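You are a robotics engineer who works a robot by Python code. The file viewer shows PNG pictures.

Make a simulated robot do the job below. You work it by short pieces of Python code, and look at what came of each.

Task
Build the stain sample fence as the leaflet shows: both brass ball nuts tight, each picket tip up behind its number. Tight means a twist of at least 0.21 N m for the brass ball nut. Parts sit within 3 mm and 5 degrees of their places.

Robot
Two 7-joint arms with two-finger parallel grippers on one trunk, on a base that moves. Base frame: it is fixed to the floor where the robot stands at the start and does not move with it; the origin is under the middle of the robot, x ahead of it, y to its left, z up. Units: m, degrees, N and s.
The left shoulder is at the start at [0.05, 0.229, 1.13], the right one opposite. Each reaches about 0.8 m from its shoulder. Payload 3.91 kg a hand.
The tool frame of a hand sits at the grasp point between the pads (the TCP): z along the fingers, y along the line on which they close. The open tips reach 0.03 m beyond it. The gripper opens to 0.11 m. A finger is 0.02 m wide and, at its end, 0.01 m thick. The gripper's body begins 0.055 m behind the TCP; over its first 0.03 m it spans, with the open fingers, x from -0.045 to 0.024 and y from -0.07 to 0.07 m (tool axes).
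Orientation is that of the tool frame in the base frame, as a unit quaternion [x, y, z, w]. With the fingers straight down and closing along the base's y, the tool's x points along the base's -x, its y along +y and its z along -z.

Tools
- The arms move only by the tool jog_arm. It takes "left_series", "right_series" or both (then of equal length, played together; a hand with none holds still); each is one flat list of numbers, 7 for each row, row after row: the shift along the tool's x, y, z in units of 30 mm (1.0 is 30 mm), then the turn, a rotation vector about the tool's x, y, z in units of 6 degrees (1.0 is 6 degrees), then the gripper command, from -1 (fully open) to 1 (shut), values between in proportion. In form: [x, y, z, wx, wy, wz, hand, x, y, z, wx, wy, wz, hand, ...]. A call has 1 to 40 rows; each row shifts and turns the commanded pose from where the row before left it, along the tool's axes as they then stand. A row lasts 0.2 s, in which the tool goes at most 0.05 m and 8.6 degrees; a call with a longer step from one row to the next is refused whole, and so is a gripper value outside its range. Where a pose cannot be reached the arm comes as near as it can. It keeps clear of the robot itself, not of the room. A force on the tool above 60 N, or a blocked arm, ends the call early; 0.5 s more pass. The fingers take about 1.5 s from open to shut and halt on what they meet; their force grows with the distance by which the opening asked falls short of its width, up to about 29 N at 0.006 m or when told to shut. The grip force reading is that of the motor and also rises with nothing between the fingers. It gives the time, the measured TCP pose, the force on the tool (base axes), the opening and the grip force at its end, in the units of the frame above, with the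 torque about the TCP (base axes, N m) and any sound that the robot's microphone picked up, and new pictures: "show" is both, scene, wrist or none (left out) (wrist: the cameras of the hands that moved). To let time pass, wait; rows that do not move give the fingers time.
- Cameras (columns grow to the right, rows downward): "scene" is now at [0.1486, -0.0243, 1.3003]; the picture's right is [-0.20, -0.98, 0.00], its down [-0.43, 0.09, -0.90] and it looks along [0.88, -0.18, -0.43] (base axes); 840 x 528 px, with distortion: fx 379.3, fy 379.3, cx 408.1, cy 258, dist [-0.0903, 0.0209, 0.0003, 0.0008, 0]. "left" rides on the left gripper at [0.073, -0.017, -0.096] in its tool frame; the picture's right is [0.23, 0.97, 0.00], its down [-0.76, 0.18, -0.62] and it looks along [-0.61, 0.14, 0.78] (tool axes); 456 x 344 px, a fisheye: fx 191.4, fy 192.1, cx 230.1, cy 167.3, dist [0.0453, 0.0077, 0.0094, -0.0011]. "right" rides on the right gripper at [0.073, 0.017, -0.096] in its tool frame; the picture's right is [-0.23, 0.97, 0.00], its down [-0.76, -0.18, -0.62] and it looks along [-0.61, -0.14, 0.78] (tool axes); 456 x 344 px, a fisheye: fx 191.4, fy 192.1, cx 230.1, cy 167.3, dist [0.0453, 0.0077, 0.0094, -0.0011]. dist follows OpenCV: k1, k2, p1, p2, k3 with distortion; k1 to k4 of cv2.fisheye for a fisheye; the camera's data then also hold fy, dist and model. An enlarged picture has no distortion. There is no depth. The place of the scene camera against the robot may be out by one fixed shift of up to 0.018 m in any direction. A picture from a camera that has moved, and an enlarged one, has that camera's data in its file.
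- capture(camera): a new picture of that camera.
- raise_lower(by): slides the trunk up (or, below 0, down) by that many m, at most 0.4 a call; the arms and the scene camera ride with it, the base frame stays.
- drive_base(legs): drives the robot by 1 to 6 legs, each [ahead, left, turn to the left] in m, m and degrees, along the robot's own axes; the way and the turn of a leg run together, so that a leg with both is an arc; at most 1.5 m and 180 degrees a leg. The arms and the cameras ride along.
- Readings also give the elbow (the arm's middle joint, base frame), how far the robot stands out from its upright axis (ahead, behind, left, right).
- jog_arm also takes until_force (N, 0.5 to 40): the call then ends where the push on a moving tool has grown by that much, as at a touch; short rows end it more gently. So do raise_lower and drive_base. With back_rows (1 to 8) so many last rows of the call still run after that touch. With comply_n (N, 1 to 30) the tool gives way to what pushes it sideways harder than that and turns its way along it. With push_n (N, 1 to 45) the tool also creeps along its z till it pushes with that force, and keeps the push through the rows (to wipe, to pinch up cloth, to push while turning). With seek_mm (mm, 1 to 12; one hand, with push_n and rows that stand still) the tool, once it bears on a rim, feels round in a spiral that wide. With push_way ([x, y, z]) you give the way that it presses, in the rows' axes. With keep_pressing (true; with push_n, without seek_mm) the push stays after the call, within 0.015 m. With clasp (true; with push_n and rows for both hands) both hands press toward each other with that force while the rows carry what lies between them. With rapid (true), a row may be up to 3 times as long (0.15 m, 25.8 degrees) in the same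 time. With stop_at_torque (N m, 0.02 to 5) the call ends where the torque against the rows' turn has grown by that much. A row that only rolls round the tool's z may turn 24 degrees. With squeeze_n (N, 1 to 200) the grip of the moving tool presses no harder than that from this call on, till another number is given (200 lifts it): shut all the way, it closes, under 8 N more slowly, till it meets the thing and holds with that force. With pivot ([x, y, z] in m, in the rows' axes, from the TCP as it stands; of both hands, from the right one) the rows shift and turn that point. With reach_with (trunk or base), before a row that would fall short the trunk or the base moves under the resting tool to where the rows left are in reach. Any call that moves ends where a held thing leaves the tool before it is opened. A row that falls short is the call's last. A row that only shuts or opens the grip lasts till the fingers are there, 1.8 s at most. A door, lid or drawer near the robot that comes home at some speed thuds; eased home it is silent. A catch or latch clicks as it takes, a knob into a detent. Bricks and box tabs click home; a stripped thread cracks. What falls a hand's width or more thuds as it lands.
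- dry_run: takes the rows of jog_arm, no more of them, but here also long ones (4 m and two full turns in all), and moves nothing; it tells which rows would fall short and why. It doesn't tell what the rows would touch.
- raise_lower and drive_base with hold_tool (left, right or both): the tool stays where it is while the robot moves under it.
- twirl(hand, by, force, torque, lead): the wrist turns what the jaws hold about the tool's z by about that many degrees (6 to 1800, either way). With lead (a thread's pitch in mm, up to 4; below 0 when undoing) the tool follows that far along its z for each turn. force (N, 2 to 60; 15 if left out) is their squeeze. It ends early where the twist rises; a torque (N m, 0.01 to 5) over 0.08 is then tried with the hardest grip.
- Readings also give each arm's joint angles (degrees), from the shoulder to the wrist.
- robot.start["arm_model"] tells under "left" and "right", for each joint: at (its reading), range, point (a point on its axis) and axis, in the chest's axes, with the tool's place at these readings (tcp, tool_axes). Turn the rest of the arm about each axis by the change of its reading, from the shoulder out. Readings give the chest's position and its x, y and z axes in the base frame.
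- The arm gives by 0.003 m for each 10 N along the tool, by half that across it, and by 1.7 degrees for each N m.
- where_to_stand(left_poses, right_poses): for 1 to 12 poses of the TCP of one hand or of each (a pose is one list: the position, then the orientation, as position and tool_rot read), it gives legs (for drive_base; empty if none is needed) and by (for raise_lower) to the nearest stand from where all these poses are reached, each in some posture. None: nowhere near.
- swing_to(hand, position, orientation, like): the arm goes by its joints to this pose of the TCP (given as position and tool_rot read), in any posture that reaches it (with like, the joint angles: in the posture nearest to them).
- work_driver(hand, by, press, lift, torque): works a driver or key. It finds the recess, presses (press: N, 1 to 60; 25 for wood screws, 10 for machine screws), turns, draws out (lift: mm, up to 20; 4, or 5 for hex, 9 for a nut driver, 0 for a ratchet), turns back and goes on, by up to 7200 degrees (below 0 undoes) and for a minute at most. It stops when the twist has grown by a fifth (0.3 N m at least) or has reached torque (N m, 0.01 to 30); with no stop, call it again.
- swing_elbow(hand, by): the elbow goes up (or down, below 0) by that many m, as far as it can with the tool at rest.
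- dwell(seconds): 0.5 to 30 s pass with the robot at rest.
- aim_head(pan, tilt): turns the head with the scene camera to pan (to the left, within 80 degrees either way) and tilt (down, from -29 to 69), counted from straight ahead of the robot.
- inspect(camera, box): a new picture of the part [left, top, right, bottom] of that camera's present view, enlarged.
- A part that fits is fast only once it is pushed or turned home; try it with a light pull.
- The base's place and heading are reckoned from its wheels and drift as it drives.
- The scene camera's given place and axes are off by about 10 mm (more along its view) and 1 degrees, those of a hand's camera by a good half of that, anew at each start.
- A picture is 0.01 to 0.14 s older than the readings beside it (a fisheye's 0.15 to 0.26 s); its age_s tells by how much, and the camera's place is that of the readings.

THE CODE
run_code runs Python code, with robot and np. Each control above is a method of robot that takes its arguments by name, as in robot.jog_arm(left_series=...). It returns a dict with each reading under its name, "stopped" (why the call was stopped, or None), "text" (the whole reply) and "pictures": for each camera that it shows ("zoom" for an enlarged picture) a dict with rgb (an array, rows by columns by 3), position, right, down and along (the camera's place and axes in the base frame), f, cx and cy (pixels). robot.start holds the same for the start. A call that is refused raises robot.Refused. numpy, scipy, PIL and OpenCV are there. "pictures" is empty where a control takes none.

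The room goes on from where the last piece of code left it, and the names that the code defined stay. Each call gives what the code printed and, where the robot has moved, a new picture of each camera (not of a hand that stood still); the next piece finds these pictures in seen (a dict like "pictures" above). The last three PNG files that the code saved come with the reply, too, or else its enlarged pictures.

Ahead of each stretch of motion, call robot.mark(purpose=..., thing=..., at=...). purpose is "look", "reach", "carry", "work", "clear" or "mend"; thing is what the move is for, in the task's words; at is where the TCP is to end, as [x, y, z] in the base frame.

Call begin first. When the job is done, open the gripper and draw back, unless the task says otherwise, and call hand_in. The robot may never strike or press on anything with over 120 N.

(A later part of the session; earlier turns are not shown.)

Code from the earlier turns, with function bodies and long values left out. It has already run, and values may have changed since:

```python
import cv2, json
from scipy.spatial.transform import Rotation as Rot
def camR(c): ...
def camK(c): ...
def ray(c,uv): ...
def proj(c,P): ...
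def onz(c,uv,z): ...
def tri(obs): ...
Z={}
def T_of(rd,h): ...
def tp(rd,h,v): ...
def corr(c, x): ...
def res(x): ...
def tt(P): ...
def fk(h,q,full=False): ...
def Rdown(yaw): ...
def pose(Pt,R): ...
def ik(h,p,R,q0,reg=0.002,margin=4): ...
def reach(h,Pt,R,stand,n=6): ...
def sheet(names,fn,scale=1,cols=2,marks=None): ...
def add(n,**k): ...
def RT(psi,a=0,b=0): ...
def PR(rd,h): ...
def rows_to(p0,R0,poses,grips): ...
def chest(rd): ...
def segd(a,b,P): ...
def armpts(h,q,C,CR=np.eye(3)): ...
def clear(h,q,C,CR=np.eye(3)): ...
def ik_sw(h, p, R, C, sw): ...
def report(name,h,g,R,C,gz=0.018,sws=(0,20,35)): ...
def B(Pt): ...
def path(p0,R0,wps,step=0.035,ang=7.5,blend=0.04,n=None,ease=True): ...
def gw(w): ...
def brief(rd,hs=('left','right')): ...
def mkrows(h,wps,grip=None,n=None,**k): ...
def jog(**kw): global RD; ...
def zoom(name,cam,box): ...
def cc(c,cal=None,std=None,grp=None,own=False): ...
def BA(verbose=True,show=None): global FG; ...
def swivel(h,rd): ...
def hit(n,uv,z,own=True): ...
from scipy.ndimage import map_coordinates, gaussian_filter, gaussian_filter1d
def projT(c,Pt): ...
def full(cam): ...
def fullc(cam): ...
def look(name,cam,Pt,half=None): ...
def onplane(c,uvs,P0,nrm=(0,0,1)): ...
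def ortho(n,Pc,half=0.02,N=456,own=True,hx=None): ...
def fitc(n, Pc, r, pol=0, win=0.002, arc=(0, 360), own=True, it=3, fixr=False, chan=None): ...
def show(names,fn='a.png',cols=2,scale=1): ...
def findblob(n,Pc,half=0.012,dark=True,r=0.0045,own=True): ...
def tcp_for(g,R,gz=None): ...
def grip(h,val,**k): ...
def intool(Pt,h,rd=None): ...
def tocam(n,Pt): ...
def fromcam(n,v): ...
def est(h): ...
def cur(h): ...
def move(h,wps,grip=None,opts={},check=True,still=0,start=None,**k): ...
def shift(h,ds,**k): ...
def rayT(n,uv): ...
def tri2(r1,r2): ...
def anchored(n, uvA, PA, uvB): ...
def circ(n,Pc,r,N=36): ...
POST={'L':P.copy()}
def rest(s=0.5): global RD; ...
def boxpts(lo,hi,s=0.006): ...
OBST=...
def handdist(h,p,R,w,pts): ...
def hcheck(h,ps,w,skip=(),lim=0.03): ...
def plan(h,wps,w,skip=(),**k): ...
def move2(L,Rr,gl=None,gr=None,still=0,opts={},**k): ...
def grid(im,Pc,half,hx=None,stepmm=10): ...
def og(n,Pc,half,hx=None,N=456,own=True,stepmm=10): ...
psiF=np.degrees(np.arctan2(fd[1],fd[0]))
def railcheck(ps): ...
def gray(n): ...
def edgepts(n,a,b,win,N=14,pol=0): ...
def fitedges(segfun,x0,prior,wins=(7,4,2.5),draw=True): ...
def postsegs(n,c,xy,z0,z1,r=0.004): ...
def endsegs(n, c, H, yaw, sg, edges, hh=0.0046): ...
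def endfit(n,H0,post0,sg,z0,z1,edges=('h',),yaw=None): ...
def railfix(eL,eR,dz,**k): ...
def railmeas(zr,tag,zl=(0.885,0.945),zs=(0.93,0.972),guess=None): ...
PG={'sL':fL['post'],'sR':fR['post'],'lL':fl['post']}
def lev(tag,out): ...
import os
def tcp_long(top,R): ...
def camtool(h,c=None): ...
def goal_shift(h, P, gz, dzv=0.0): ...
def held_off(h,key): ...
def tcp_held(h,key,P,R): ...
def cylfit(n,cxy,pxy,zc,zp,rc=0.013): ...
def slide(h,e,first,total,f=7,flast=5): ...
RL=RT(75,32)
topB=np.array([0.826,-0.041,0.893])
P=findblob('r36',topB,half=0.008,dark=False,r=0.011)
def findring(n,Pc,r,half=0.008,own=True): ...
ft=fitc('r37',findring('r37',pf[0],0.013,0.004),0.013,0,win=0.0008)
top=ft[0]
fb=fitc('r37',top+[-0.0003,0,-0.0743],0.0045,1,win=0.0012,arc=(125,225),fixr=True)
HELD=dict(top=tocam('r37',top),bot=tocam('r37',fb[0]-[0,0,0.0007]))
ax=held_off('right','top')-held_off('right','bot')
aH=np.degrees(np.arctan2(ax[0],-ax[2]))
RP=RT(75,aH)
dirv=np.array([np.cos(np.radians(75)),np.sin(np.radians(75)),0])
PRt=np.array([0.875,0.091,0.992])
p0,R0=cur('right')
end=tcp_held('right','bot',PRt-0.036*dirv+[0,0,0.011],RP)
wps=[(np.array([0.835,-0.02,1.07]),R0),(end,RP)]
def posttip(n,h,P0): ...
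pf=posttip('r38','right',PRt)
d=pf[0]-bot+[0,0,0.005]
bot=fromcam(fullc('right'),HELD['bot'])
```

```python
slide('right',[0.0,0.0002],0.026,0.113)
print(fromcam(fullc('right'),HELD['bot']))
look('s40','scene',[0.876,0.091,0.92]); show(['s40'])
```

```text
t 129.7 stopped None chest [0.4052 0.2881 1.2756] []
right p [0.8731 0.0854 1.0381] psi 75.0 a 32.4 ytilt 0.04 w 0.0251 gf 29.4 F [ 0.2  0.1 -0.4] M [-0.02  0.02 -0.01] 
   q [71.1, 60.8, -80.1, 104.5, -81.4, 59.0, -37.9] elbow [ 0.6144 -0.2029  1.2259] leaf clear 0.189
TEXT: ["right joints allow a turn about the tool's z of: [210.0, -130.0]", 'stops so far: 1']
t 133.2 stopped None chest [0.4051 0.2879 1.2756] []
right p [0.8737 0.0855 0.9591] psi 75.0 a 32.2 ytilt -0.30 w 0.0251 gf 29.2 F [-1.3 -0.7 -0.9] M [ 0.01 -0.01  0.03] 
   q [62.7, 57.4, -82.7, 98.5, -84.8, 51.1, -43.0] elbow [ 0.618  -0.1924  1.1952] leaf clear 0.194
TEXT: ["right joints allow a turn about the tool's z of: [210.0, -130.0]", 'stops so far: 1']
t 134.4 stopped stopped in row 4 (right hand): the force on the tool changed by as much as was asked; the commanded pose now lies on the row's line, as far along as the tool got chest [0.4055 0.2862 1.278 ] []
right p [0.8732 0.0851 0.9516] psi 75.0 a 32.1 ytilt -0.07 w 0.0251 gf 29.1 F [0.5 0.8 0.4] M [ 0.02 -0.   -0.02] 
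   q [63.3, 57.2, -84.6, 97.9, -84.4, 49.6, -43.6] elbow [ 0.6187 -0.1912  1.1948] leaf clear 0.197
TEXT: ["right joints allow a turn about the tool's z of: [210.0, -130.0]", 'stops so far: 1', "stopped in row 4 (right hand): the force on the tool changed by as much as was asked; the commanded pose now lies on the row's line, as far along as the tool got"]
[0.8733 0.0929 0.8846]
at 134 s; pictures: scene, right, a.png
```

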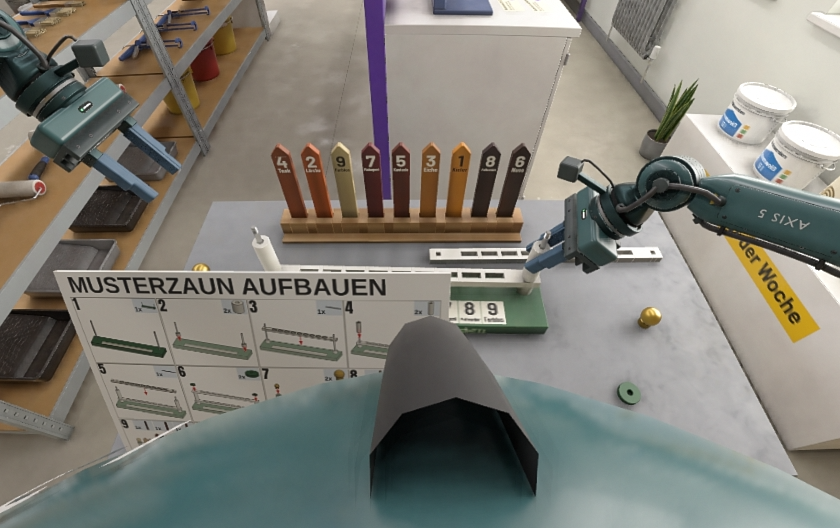

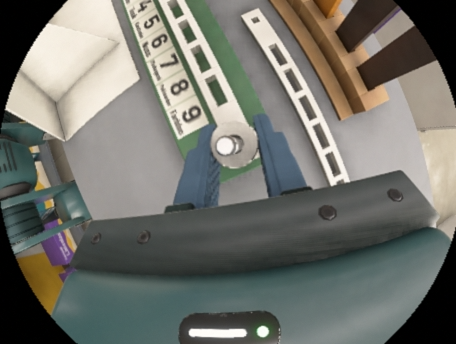

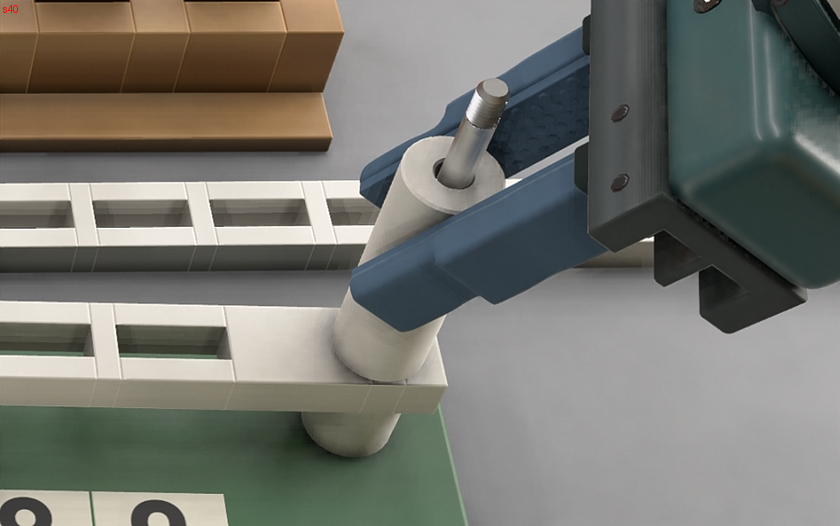

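```python
OBST['spR']=boxpts([0.863,0.078,0.88],[0.889,0.104,0.96],0.009)
p0,R0=cur('right'); Rr=RT(90.3,0); m2=np.array([0.9645,0.021,0.852])
wps=[(p0-0.06*dirv+[0,0,0.03],R0),([0.93,0.0,0.985],RT(86,12)),(m2+[0,0,0.06],Rr)]
plan('right',wps,0.048,blend=0.04); print(hcheck('right',[(m2,Rr)],0.048,skip=['rail2'],lim=0.05))
robot.mark(purpose="clear", thing="second long spacer", at=B(wps[0][0]))
grip('right',gw(0.048))
robot.mark(purpose="reach", thing="upper rail", at=B(m2))
move('right',wps,blend=0.04,still=3)
zoom('r41','right',[175,30,305,190])
show([og('r41',[0.9645,0.021,0.832],0.07,0.025,N=980)])
```

```text
9 rows {'postR': (16, 'fing', 0), 'k6': (30, 'cam', 8), 'spR': (6, 'fing', 0)}
{'postR': (39, 'body', 0), 'rack': (34, 'fing', 0), 'base': (30, 'fing', 0), 'k8': (37, 'cam', 0), 'k6': (27, 'cam', 0), 'rail1': (42, 'body', 0), 'spR': (26, 'body', 0)}
t 135.2 stopped None chest [0.4056 0.2863 1.2781] []
right p [0.8732 0.0852 0.9516] psi 75.0 a 32.1 ytilt -0.07 w 0.0482 gf 0.0 F [ 0.5 -0.1  0.3] M [-0.04 -0.01  0.01] 
   q [63.3, 57.2, -84.6, 97.9, -84.4, 49.6, -43.6] elbow [ 0.6187 -0.1912  1.1948] leaf clear 0.197
TEXT: ["right joints allow a turn about the tool's z of: [210.0, -130.0]", 'stops so far: 1']
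t 137.7 stopped None chest [0.4056 0.2862 1.2781] []
right p [0.9645 0.021  0.9131] psi 90.2 a 0.3 ytilt -0.22 w 0.0482 gf 0.0 F [-0.1 -1.   0.5] M [-0.02 -0.04  0.  ] 
   q [71.7, 35.0, -91.2, 63.4, -98.5, 73.1, -60.3] elbow [ 0.7053 -0.1007  1.1918] leaf clear 0.259
TEXT: ["right joints allow a turn about the tool's z of: [230.0, -110.0]", 'stops so far: 1']
at 138 s; pictures: scene, right, a.png
```

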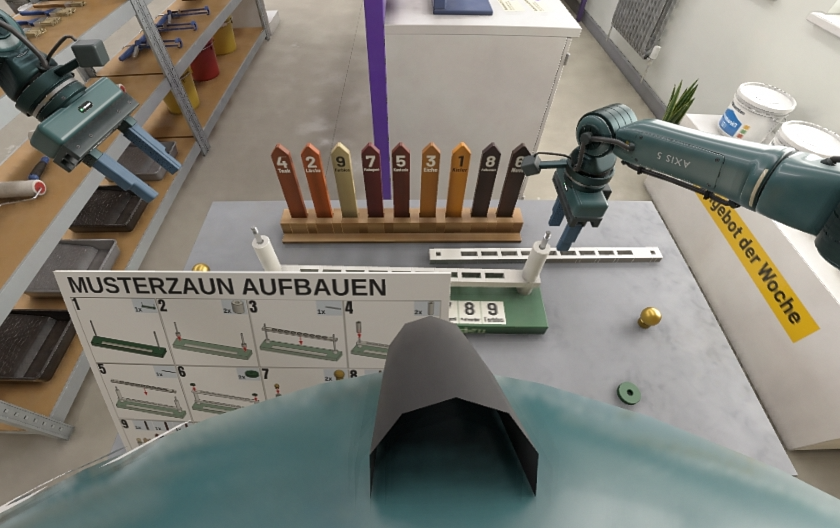

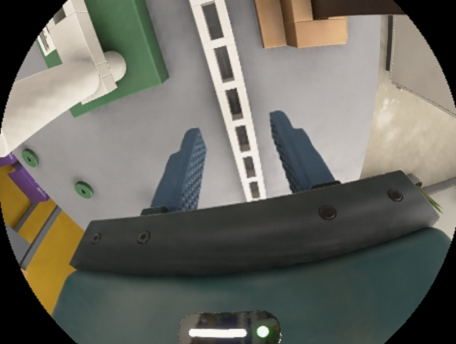

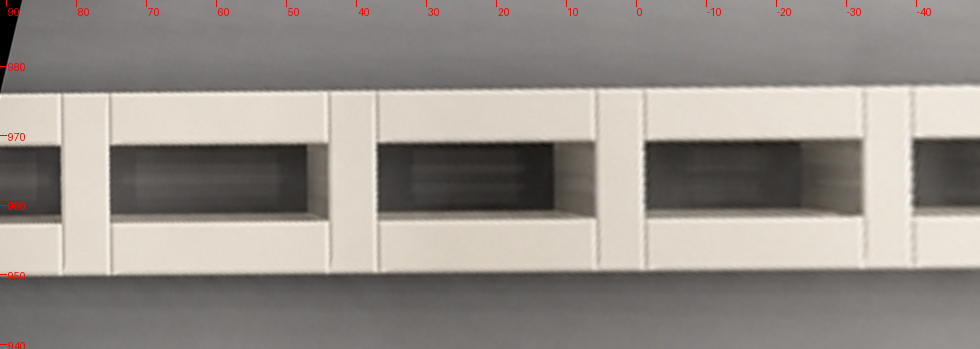

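```python
d=goal_shift('right',[0.9637,0.0214,0.8325],0.0192); print(d)
shift('right',[[d[0],d[1],d[2]*0.4],d],step=0.015,opts=dict(until_force=5),still=1)
grip('right',1); del OBST['rail2']
RF=RT(psiF-0.2,0); tg=np.array([0.8792,0.3002,1.0335])
wps=[([0.962,0.021,1.04],Rr),([0.90,0.16,1.055],RT(89,0)),([tg[0],tg[1]-0.03,1.048],RF),(tg,RF)]
ps=plan('right',wps,0.026,blend=0.05); print(railcheck(ps))
robot.mark(purpose="carry", thing="upper rail", at=B([tg[0],tg[1],0.991]))
move('right',wps,blend=0.05,step=0.03,still=3)
eL,eR,out=railmeas(1.012,'42',guess=PG,zs=(0.964,0.977),zl=(0.962,0.975))
```

```text
[ 0.0001  0.0021 -0.0611]
t 140.5 stopped None chest [0.4056 0.2862 1.2781] []
right p [0.9644 0.0233 0.8508] psi 90.2 a 0.3 ytilt -0.22 w 0.0482 gf 0.1 F [-0.8 -0.6  0.2] M [ 0.01  0.02 -0.03] 
   q [66.1, 29.8, -91.8, 53.7, -99.2, 67.0, -64.2] elbow [ 0.7097 -0.0798  1.1632] leaf clear 0.245
TEXT: ["right joints allow a turn about the tool's z of: [240.0, -100.0]", 'stops so far: 1']
t 141.3 stopped None chest [0.4055 0.2862 1.2781] []
right p [0.9632 0.0217 0.853 ] psi 90.2 a 0.3 ytilt -0.22 w 0.0252 gf 28.6 F [-0.1 -0.5 -0.1] M [-0.01 -0.05 -0.02] 
   q [66.1, 29.9, -91.8, 53.7, -99.2, 67.0, -64.2] elbow [ 0.7093 -0.0814  1.1611] leaf clear 0.246
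TEXT: ["right joints allow a turn about the tool's z of: [240.0, -100.0]", 'stops so far: 1']
16 rows {'k6': (27, 'cam', 0), 'spR': (25, 'body', 0)}
{'postL': 10, 'postR': 10, 'rack': 25, 'base': 28, 'spL': 42, 'spR': 42}
t 145.6 stopped None chest [0.4046 0.2872 1.2787] []
right p [0.8793 0.3005 1.0357] psi 88.4 a 0.2 ytilt 0.12 w 0.0252 gf 28.8 F [-0.4  0.2 -0.5] M [-0.    0.01  0.  ] 
   q [83.2, 9.9, -90.6, 80.7, -96.4, 87.0, -17.5] elbow [0.7624 0.0221 1.2399] leaf clear 0.091
TEXT: ["right joints allow a turn about the tool's z of: [190.0, -150.0]", 'stops so far: 1']
edge pts 84 median px 0.01
edge pts 84 median px 0.04
edge pts 63 median px 0.0
eL [-0.2222  1.1477] eR [-0.1207  1.1477] hh,r [(np.float64(4.57), np.float64(3.97)), (np.float64(4.57), np.float64(3.97)), (np.float64(4.61), np.float64(3.24))]
H [0.8865 0.5116 1.012 ] [0.875  0.0921 1.012 ] 0.419667518425291
at 146 s; pictures: scene, right, a.png, b.png
```

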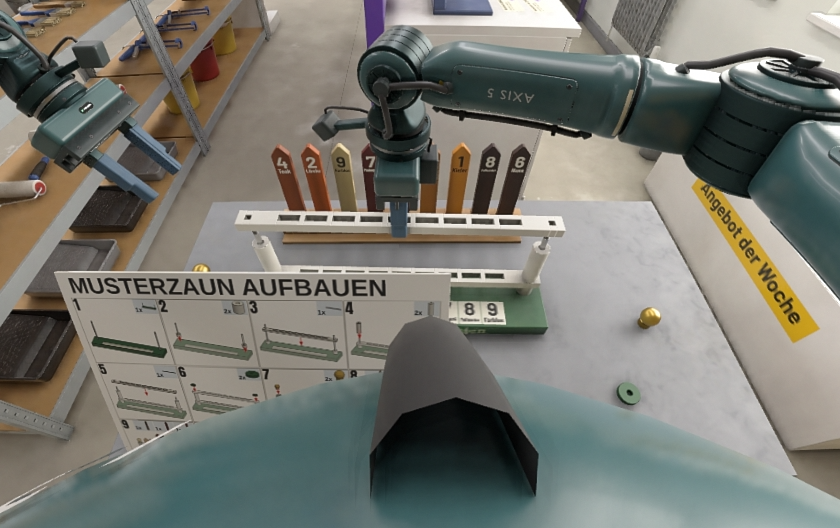

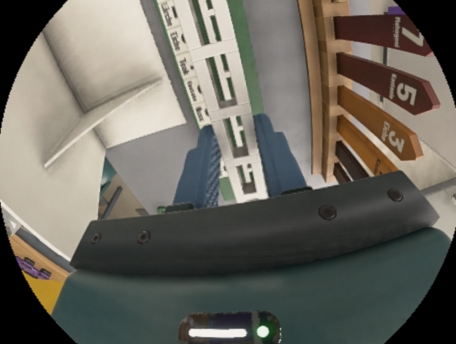

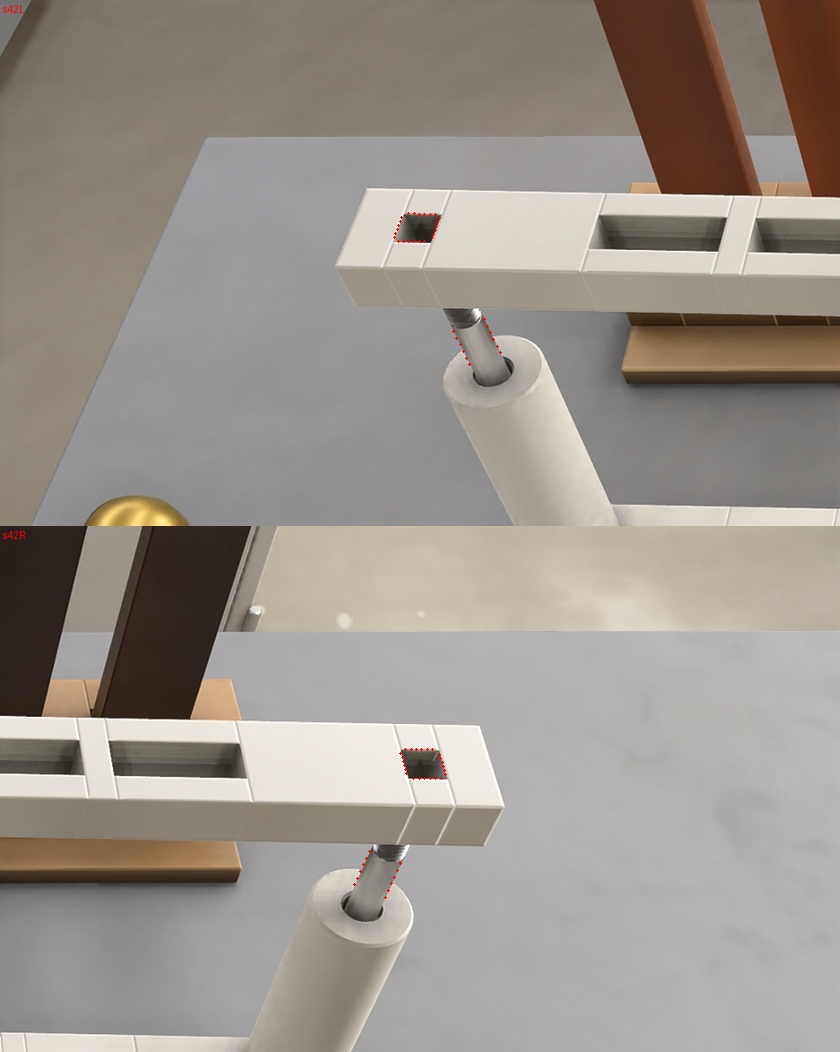

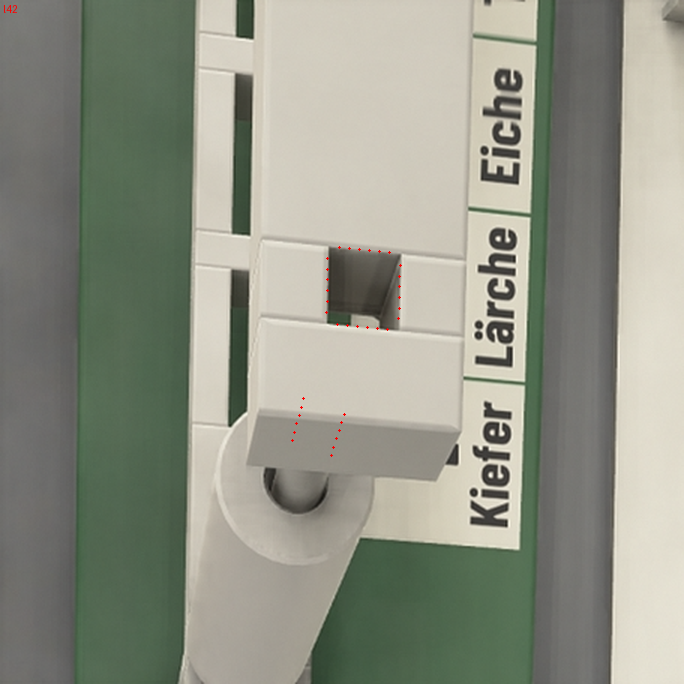

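```python
f28=endfit('l28',findblob('l28',[0.888,0.513,0.998],half=0.008),PG['lL'],1,0.885,0.935); pcam=tocam('l28',[*f28['post'],0.98])
print('label corner',[tocam(n,hit(n,uv,0.845)) for n,uv in(('l28',(520/1.5,549/1.5)),('l42',(520/1.5,549/1.5)))])
def railmeas2(zr,tag,new=True):
    sL,sR,lL='s%sL'%tag,'s%sR'%tag,'l%s'%tag
    if new: look(sL,'scene',POST['L']+[0,0,0.008]); look(sR,'scene',POST['R']+[0,0,0.008]); look(lL,'left',POST['L']+[0,0,0.005])
    out=[endfit(n,findblob(n,[P[0],P[1],zr],half=0.008),PG[k],sg,0.963,0.973) for n,P,sg,k in((sL,POST['L'],1,'sL'),(sR,POST['R'],-1,'sR'),(lL,POST['L'],1,'lL'))]
    fL,fR,fl=out; pp=fromcam(lL,pcam)[:2]; v=pp-fl['cam'][:2]; v/=np.linalg.norm(v); l=np.array([-v[1],v[0]]); lat=(fl['H'][:2]-pp)@l
    eL=np.linalg.solve(np.array([fL['l'],l]),[fL['lat'],lat]); eR=np.array([(fR['lat']-fR['l'][1]*eL[1])/fR['l'][0],eL[1]])
    print('eL',eL*1000,'eR',eR*1000,'r',[round(f['r']*1e3,2) for f in out]); print('H',fL['H'],fR['H'],np.linalg.norm(fL['H']-fR['H']))
    show([sL,sR],cols=1); return eL,eR,out
eL,eR,out=railmeas2(1.012,'42',False)
print('level',(out[0]['H']-hit('s42L',(467,317.5),0.980))*1000,(out[1]['H']-hit('s42R',(390,324),0.980))*1000); os.remove('a.png'); show(['l28','l42'],'b.png')
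```

```text
edge pts 84 median px 0.02
label corner [array([ 0.056 , -0.178 ,  0.3607]), array([ 0.056 , -0.178 ,  0.3606])]
edge pts 84 median px 0.01
edge pts 84 median px 0.02
edge pts 60 median px 0.0
eL [-1.0028  0.6852] eR [0.6949 0.6852] r [np.float64(3.97), np.float64(3.97), np.float64(3.56)]
H [0.8865 0.5116 1.012 ] [0.875  0.0921 1.012 ] 0.4196675184251542
level [ 0.49    1.9328 32.    ] [-0.7337  1.8691 32.    ]
at 146 s; pictures: b.png
```

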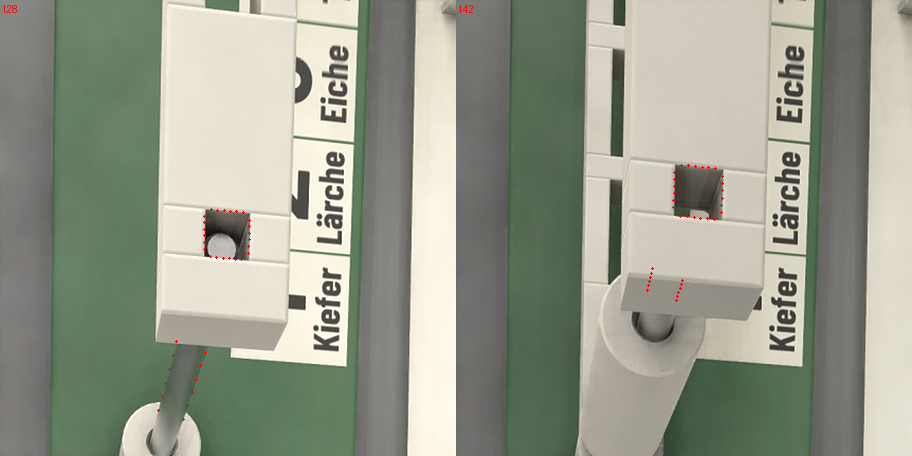

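```python
p0,R0=cur('right'); R1_=Rot.from_rotvec(np.radians([-0.15,0,-0.12])).as_matrix()@R0
move('right',[(p0+[0.00015,-0.0006,-0.004],R1_)],start=(p0,R0),still=3)
eL,eR,out=railmeas2(1.008,'43')
print('level',(out[0]['H']-hit('s43L',(467,317.5),0.980))*1000,(out[1]['H']-hit('s43R',(390,324),0.980))*1000)
```

```text
t 146.5 stopped None chest [0.4046 0.287  1.2787] []
right p [0.8796 0.3017 1.0304] psi 88.5 a 0.2 ytilt 0.12 w 0.0252 gf 29.2 F [-0.2 -0.3 -1.3] M [ 0.04 -0.    0.  ] 
   q [82.8, 9.7, -90.9, 80.3, -96.7, 86.6, -17.7] elbow [0.7617 0.0265 1.2378] leaf clear 0.090
TEXT: ["right joints allow a turn about the tool's z of: [190.0, -150.0]", 'stops so far: 1']
edge pts 84 median px 0.04
edge pts 84 median px 0.03
edge pts 63 median px 0.02
eL [0.1647 1.2222] eR [0.6742 1.2222] r [np.float64(3.97), np.float64(3.97), np.float64(3.66)]
H [0.8866 0.5116 1.008 ] [0.8752 0.0926 1.008 ] 0.41914223391962924
level [ 0.5141  1.8697 28.    ] [-0.5243  2.3289 28.    ]
at 147 s; pictures: scene, right, a.png
```

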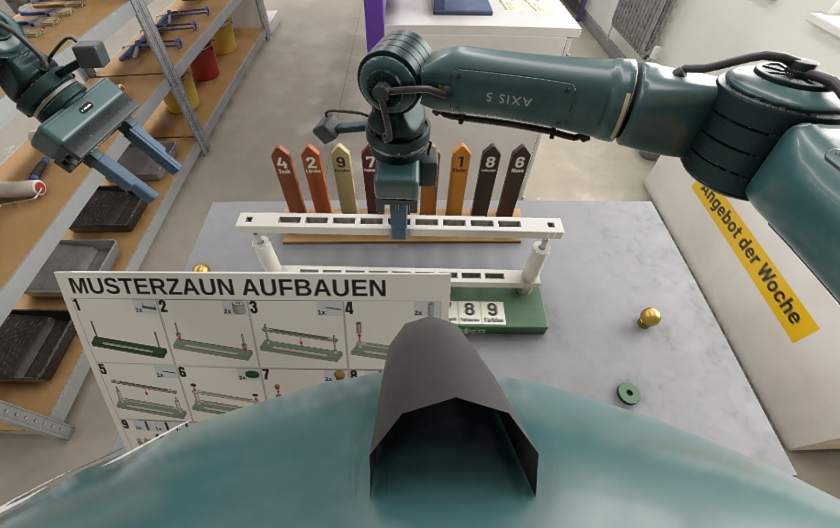

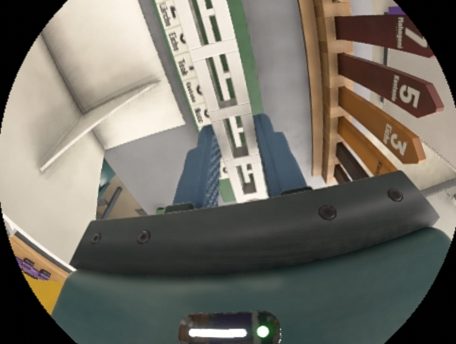

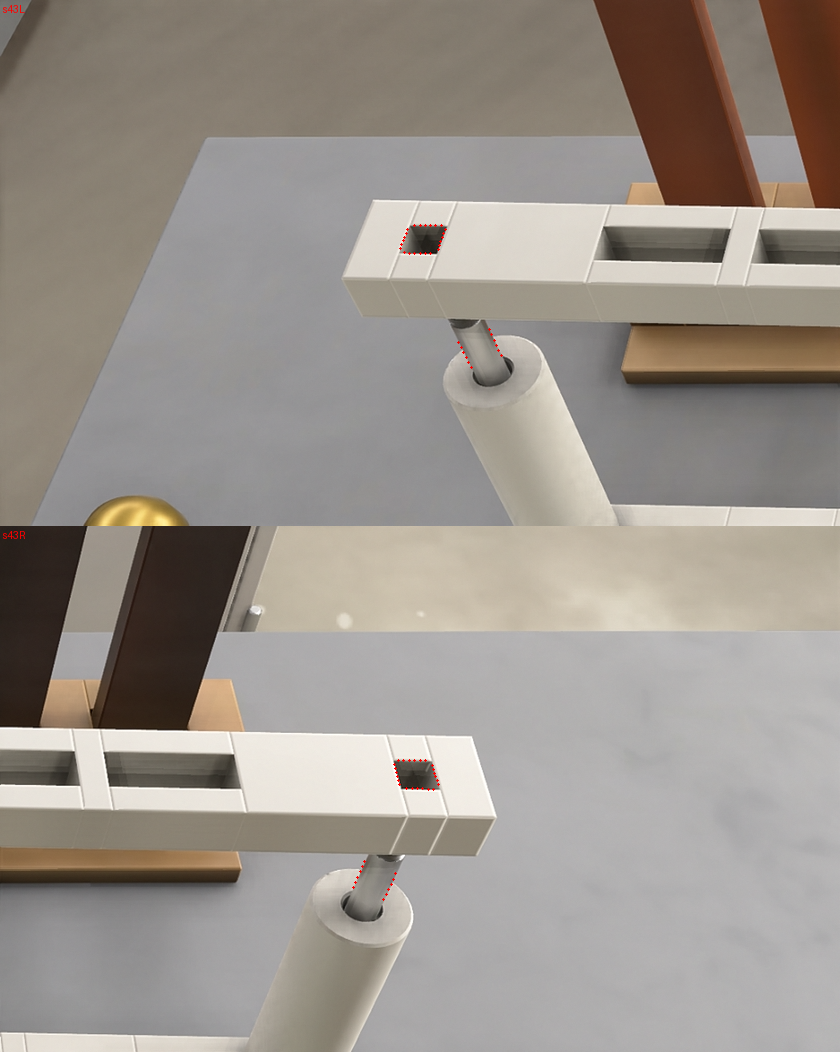

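```python
shift('right',[[-0.0004,-0.0012,-0.0005]],still=1)
shift('right',[[0,0,-0.009]],step=0.002,opts=dict(until_force=3),still=3)
look('s44L','scene',POST['L']+[0,0,0.008]); look('s44R','scene',POST['R']+[0,0,0.008]); look('l44','left',POST['L']+[0,0,0.005])
print([endfit(n,findblob(n,[P[0],P[1],0.9985],half=0.008),P,sg,0.963,0.97)['H'] for n,P,sg in(('s44L',POST['L'],1),('s44R',POST['R'],-1))])
show(['s44L','s44R'],cols=1); show(['l44'],'b.png')
```

```text
t 147.1 stopped None chest [0.4046 0.287  1.2787] []
right p [0.8786 0.2997 1.0302] psi 88.5 a 0.3 ytilt 0.19 w 0.0252 gf 28.9 F [-0.3 -0.7 -1.3] M [-0.02  0.03  0.05] 
   q [82.9, 10.0, -90.9, 80.6, -96.7, 86.6, -17.7] elbow [0.7589 0.0232 1.2381] leaf clear 0.091
TEXT: ["right joints allow a turn about the tool's z of: [190.0, -150.0]", 'stops so far: 1']
t 149.5 stopped stopped in row 9 (right hand): the force on the tool changed by as much as was asked; the commanded pose now lies on the row's line, as far along as the tool got chest [0.4045 0.2871 1.2787] []
right p [0.8798 0.2991 1.0201] psi 88.5 a 0.2 ytilt 0.12 w 0.0252 gf 28.7 F [ 1.6  0.5 -0.4] M [-0.01 -0.01  0.03] 
   q [82.0, 10.0, -91.5, 80.3, -97.4, 85.7, -17.9] elbow [0.7589 0.0201 1.2379] leaf clear 0.089
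TEXT: ["right joints allow a turn about the tool's z of: [190.0, -150.0]", 'stops so far: 1', "stopped in row 9 (right hand): the force on the tool changed by as much as was asked; the commanded pose now lies on the row's line, as far along as the tool got"]
edge pts 79 median px 0.06
edge pts 77 median px 0.01
[array([0.8868, 0.5097, 0.9985]), array([0.8754, 0.0903, 0.9985])]
at 150 s; pictures: scene, right, a.png, b.png
```

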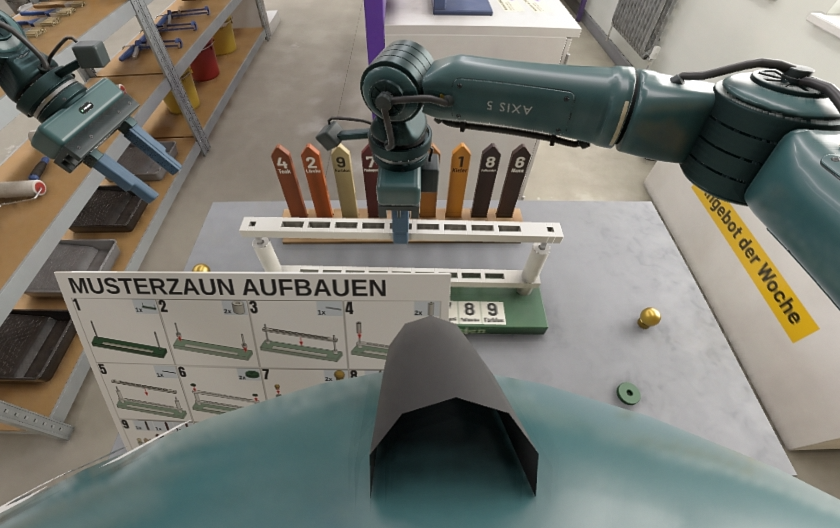

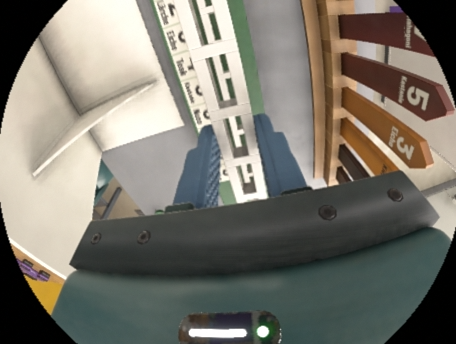

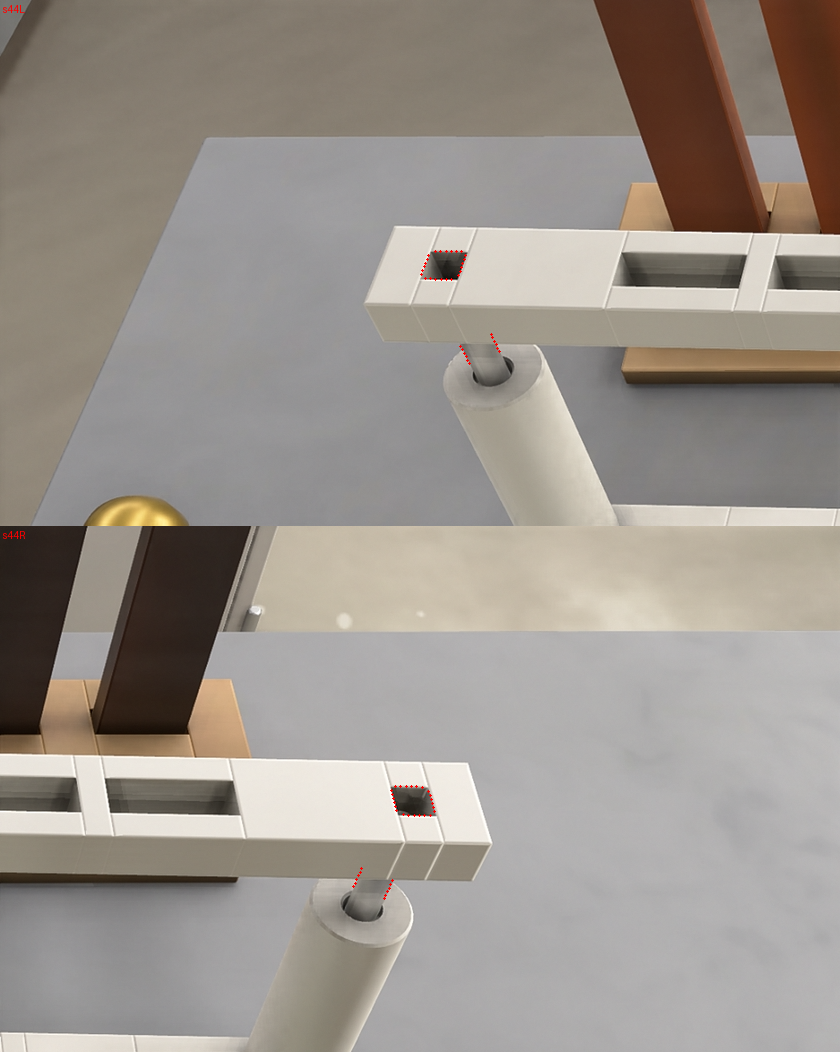

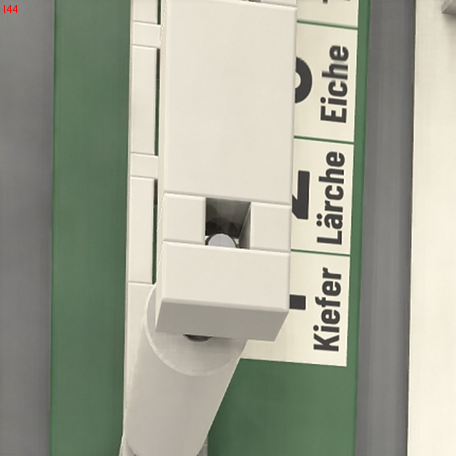

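```python
rd=shift('right',[[0.0004,0.0004,-0.002],[0.0004,0.0004,-0.034]],step=0.004,blend=0.0005,opts=dict(until_force=6),ease=False)
rest()
look('s45L','scene',POST['L']-[0,0,0.015]); look('s45R','scene',POST['R']-[0,0,0.015]); look('l45','left',POST['L']-[0,0,0.015])
show(['s45L','s45R'],cols=1); show(['l45'],'b.png')
```

```text
t 150.7 stopped stopped in row 4 (right hand): the force on the tool changed by as much as was asked; the commanded pose now lies on the row's line, as far along as the tool got chest [0.4044 0.2872 1.2786] []
right p [0.8789 0.3002 1.0166] psi 88.5 a 0.2 ytilt 0.16 w 0.0252 gf 29.0 F [-0.7  1.1  0.5] M [-0.03 -0.    0.  ] 
   q [81.7, 9.8, -91.7, 80.0, -97.7, 85.4, -18.0] elbow [0.7615 0.0242 1.2331] leaf clear 0.088
TEXT: ["right joints allow a turn about the tool's z of: [190.0, -150.0]", 'stops so far: 1', "stopped in row 4 (right hand): the force on the tool changed by as much as was asked; the commanded pose now lies on the row's line, as far along as the tool got"]
at 151 s; pictures: scene, right, a.png, b.png
```

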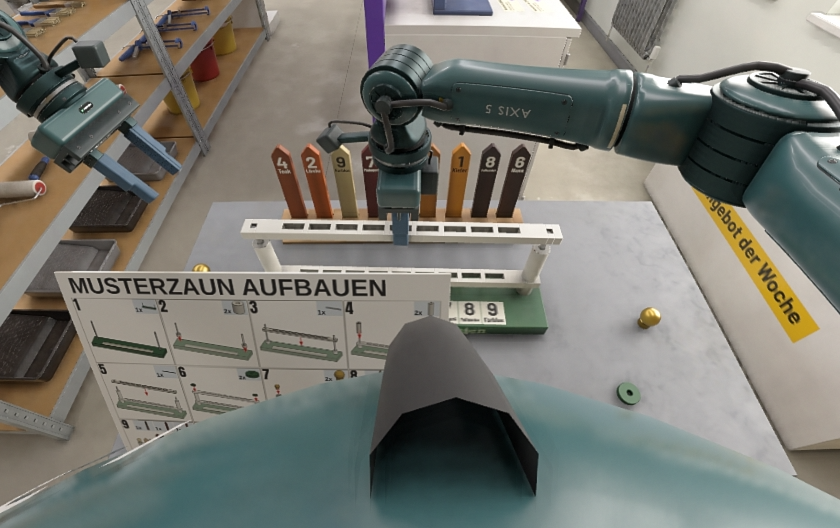

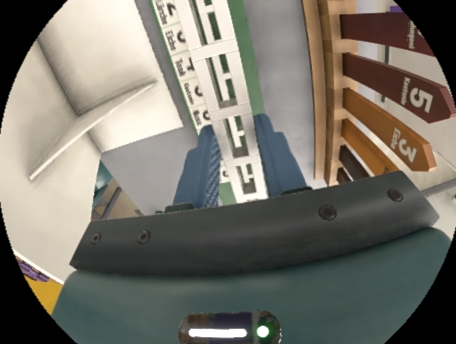

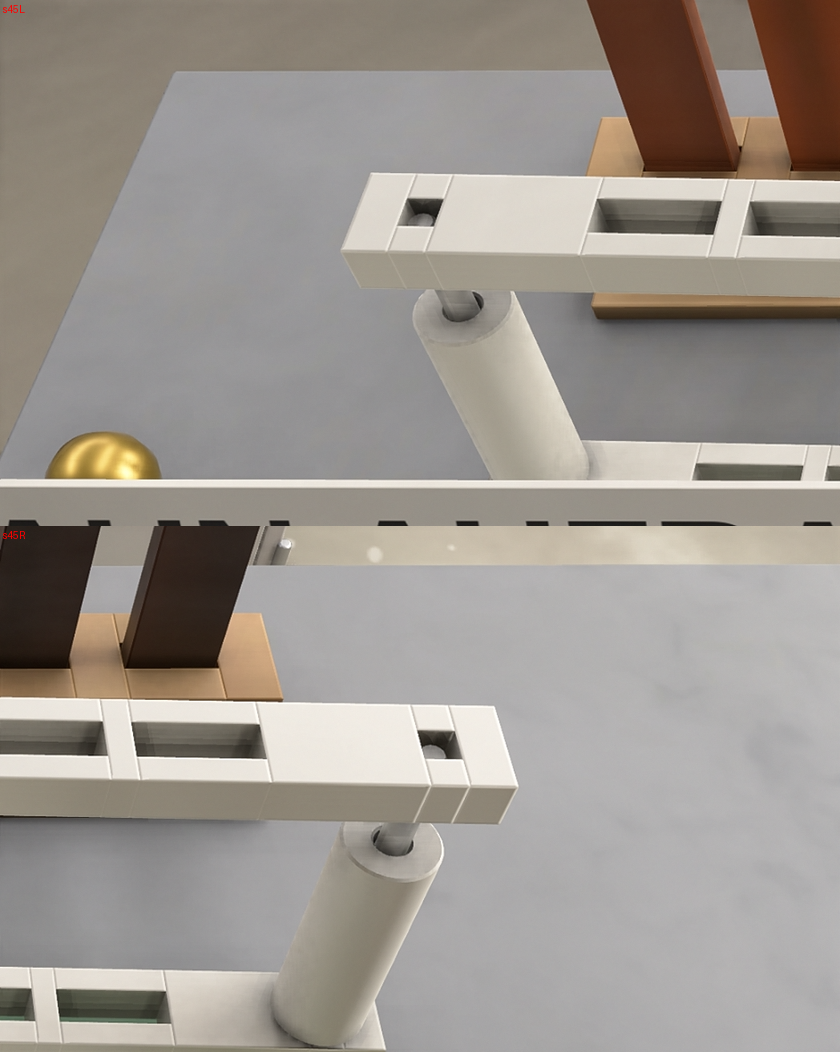

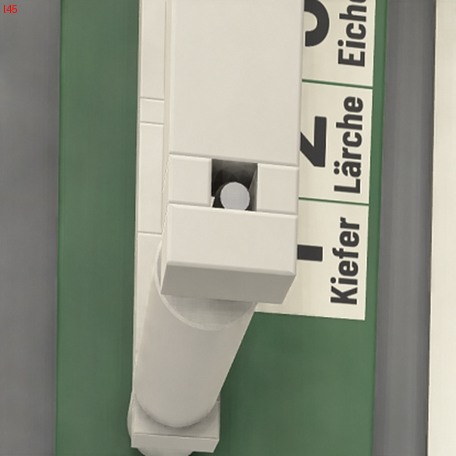

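```python
shift('right',[[-0.0004,0.0007,0.0003]],still=1)
rd=shift('right',[[0,0,-0.031]],step=0.004,opts=dict(until_force=6),ease=False)
rest()
look('s46L','scene',POST['L']-[0,0,0.015]); look('s46R','scene',POST['R']-[0,0,0.015]); look('l46','left',POST['L']-[0,0,0.015])
show(['s46L','s46R'],cols=1); show(['l46'],'b.png')
```

```text
t 151.7 stopped None chest [0.4046 0.2872 1.2787] []
right p [0.8789 0.3007 1.0162] psi 88.5 a 0.2 ytilt 0.12 w 0.0252 gf 29.1 F [ 0.3 -0.2 -1.3] M [ 0.02 -0.02  0.02] 
   q [81.6, 9.7, -91.7, 79.9, -97.7, 85.3, -18.0] elbow [0.7624 0.028  1.2333] leaf clear 0.088
TEXT: ["right joints allow a turn about the tool's z of: [190.0, -150.0]", 'stops so far: 1']
t 153.9 stopped stopped in row 8 (right hand): the force on the tool changed by as much as was asked; the commanded pose now lies on the row's line, as far along as the tool got chest [0.4044 0.2871 1.2787] []
right p [0.8794 0.3013 0.9954] psi 88.5 a 0.2 ytilt 0.12 w 0.0252 gf 28.9 F [0.7 0.5 0.5] M [-0.02  0.01  0.03] 
   q [79.7, 9.4, -93.0, 78.7, -99.2, 83.3, -18.4] elbow [0.7576 0.0256 1.221 ] leaf clear 0.088
TEXT: ["right joints allow a turn about the tool's z of: [190.0, -150.0]", 'stops so far: 1', "stopped in row 8 (right hand): the force on the tool changed by as much as was asked; the commanded pose now lies on the row's line, as far along as the tool got"]
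at 154 s; pictures: scene, right, a.png, b.png
```

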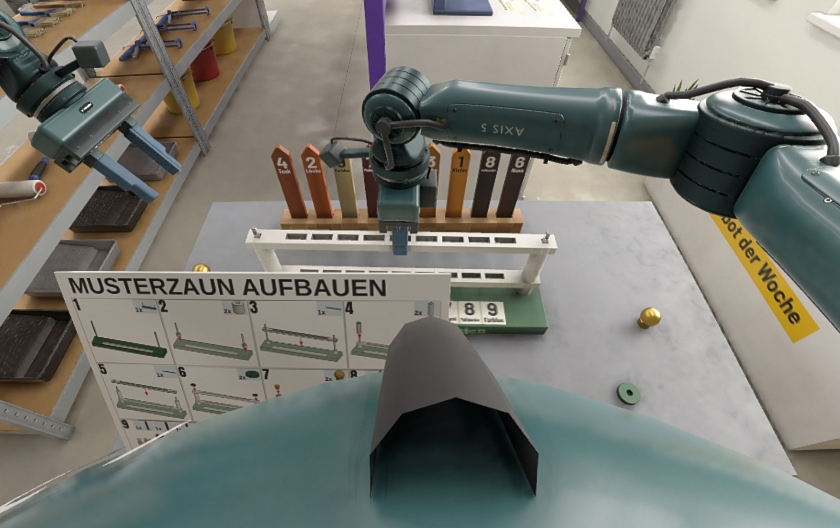

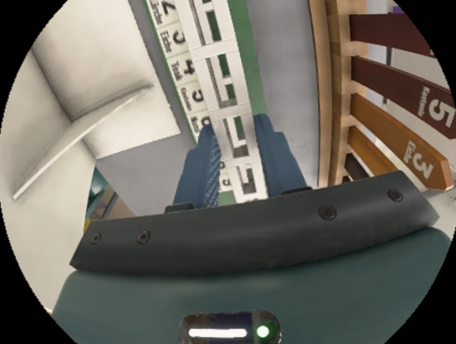

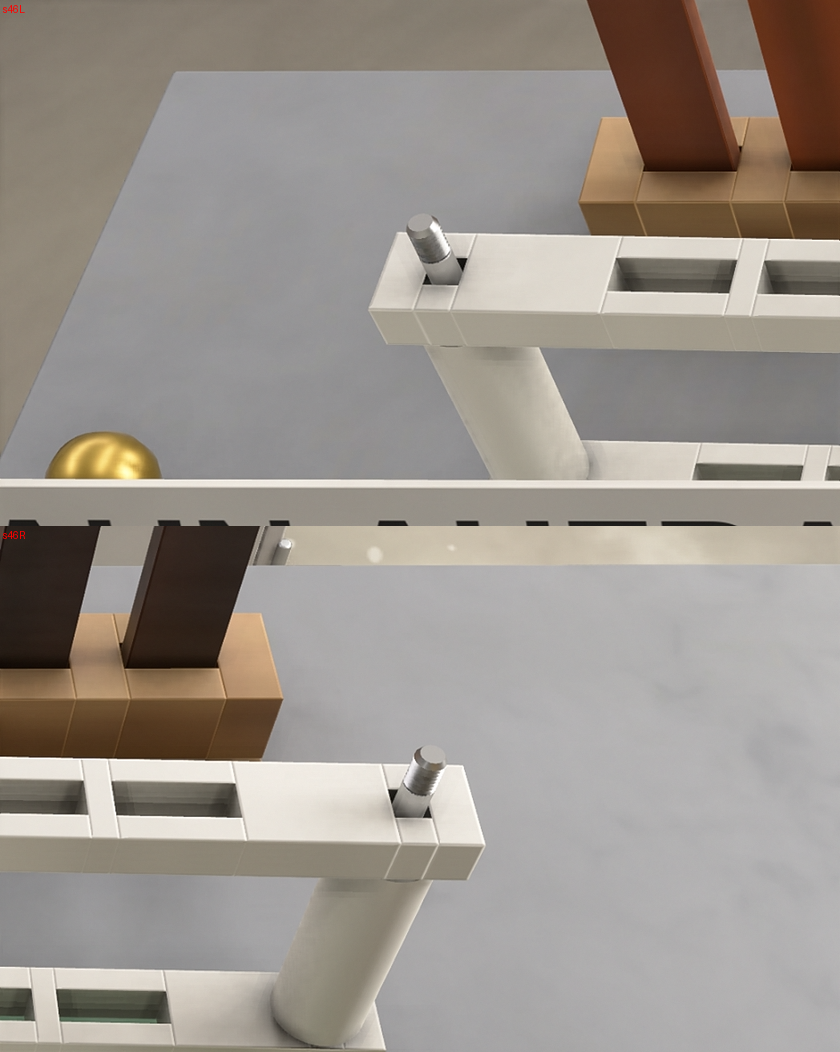

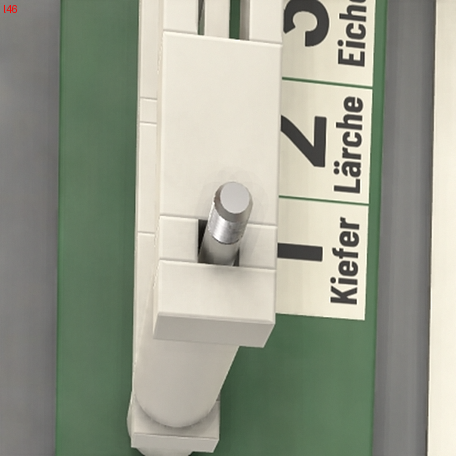

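```python
OBST['rail2']=OBST['rail1']+[0,0,0.094]
RW=RT(70,18); wA=np.array([0.627,0.038,0.825]); wB=np.array([0.700,-0.048,0.825])
p0,R0=cur('right')
wps=[(p0+[0,-0.02,0.06],R0),([0.85,0.12,1.08],RT(80,8)),([0.70,0.04,1.0],RT(72,16)),(tcp_for(wA+[0,0,0.05],RW,0.028),RW)]
plan('right',wps,0.055,blend=0.05)
d=robot.dry_run(right_series=rows_to(p0,R0,wps+[(tcp_for(wA,RW,0.028),RW)],[0]*5)); print(d['text'])
assert 'every row' in d['text']
robot.mark(purpose="clear", thing="upper rail", at=B(wps[0][0]))
grip('right',gw(0.055))
robot.mark(purpose="reach", thing="green washer", at=B(tcp_for(wA,RW,0.028)))
move('right',wps,blend=0.05,still=3)
look('r47','right',wA,half=36); P=findring('r47',wA,0.0046,0.01); print(fitc('r47',P,0.0046,0,win=0.001),fitc('r47',P,0.0165,0,win=0.002)); show(['r47'],scale=1.5)
```

```text
18 rows {'rail2': (14, 'fing', 0)}
every row is in reach
t 155.1 stopped None chest [0.4045 0.2871 1.2787] []
right p [0.8794 0.3014 0.9954] psi 88.5 a 0.2 ytilt 0.12 w 0.055 gf 0.0 F [-0.8 -0.2  0.4] M [0.01 0.01 0.  ] 
   q [79.7, 9.3, -93.0, 78.7, -99.2, 83.4, -18.4] elbow [0.7576 0.0256 1.221 ] leaf clear 0.087
TEXT: ["right joints allow a turn about the tool's z of: [190.0, -150.0]", 'stops so far: 1']
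t 159.4 stopped None chest [0.4046 0.287  1.2787] []
right p [0.6223 0.0306 0.8996] psi 70.3 a 18.0 ytilt 0.04 w 0.055 gf 0.1 F [ 0.6 -0.1  0.1] M [ 0.02 -0.01  0.  ] 
   q [47.4, 85.1, -100.9, 137.2, -134.4, 41.9, -5.9] elbow [ 0.488  -0.2478  1.2452] leaf clear 0.203
TEXT: ["right joints allow a turn about the tool's z of: [180.0, -170.0]", 'stops so far: 1']
(array([0.6271, 0.0374, 0.825 ]), np.float64(4.93), 0.68) (array([0.6267, 0.0377, 0.825 ]), np.float64(16.38), 0.81)
at 159 s; pictures: scene, right, a.png
```

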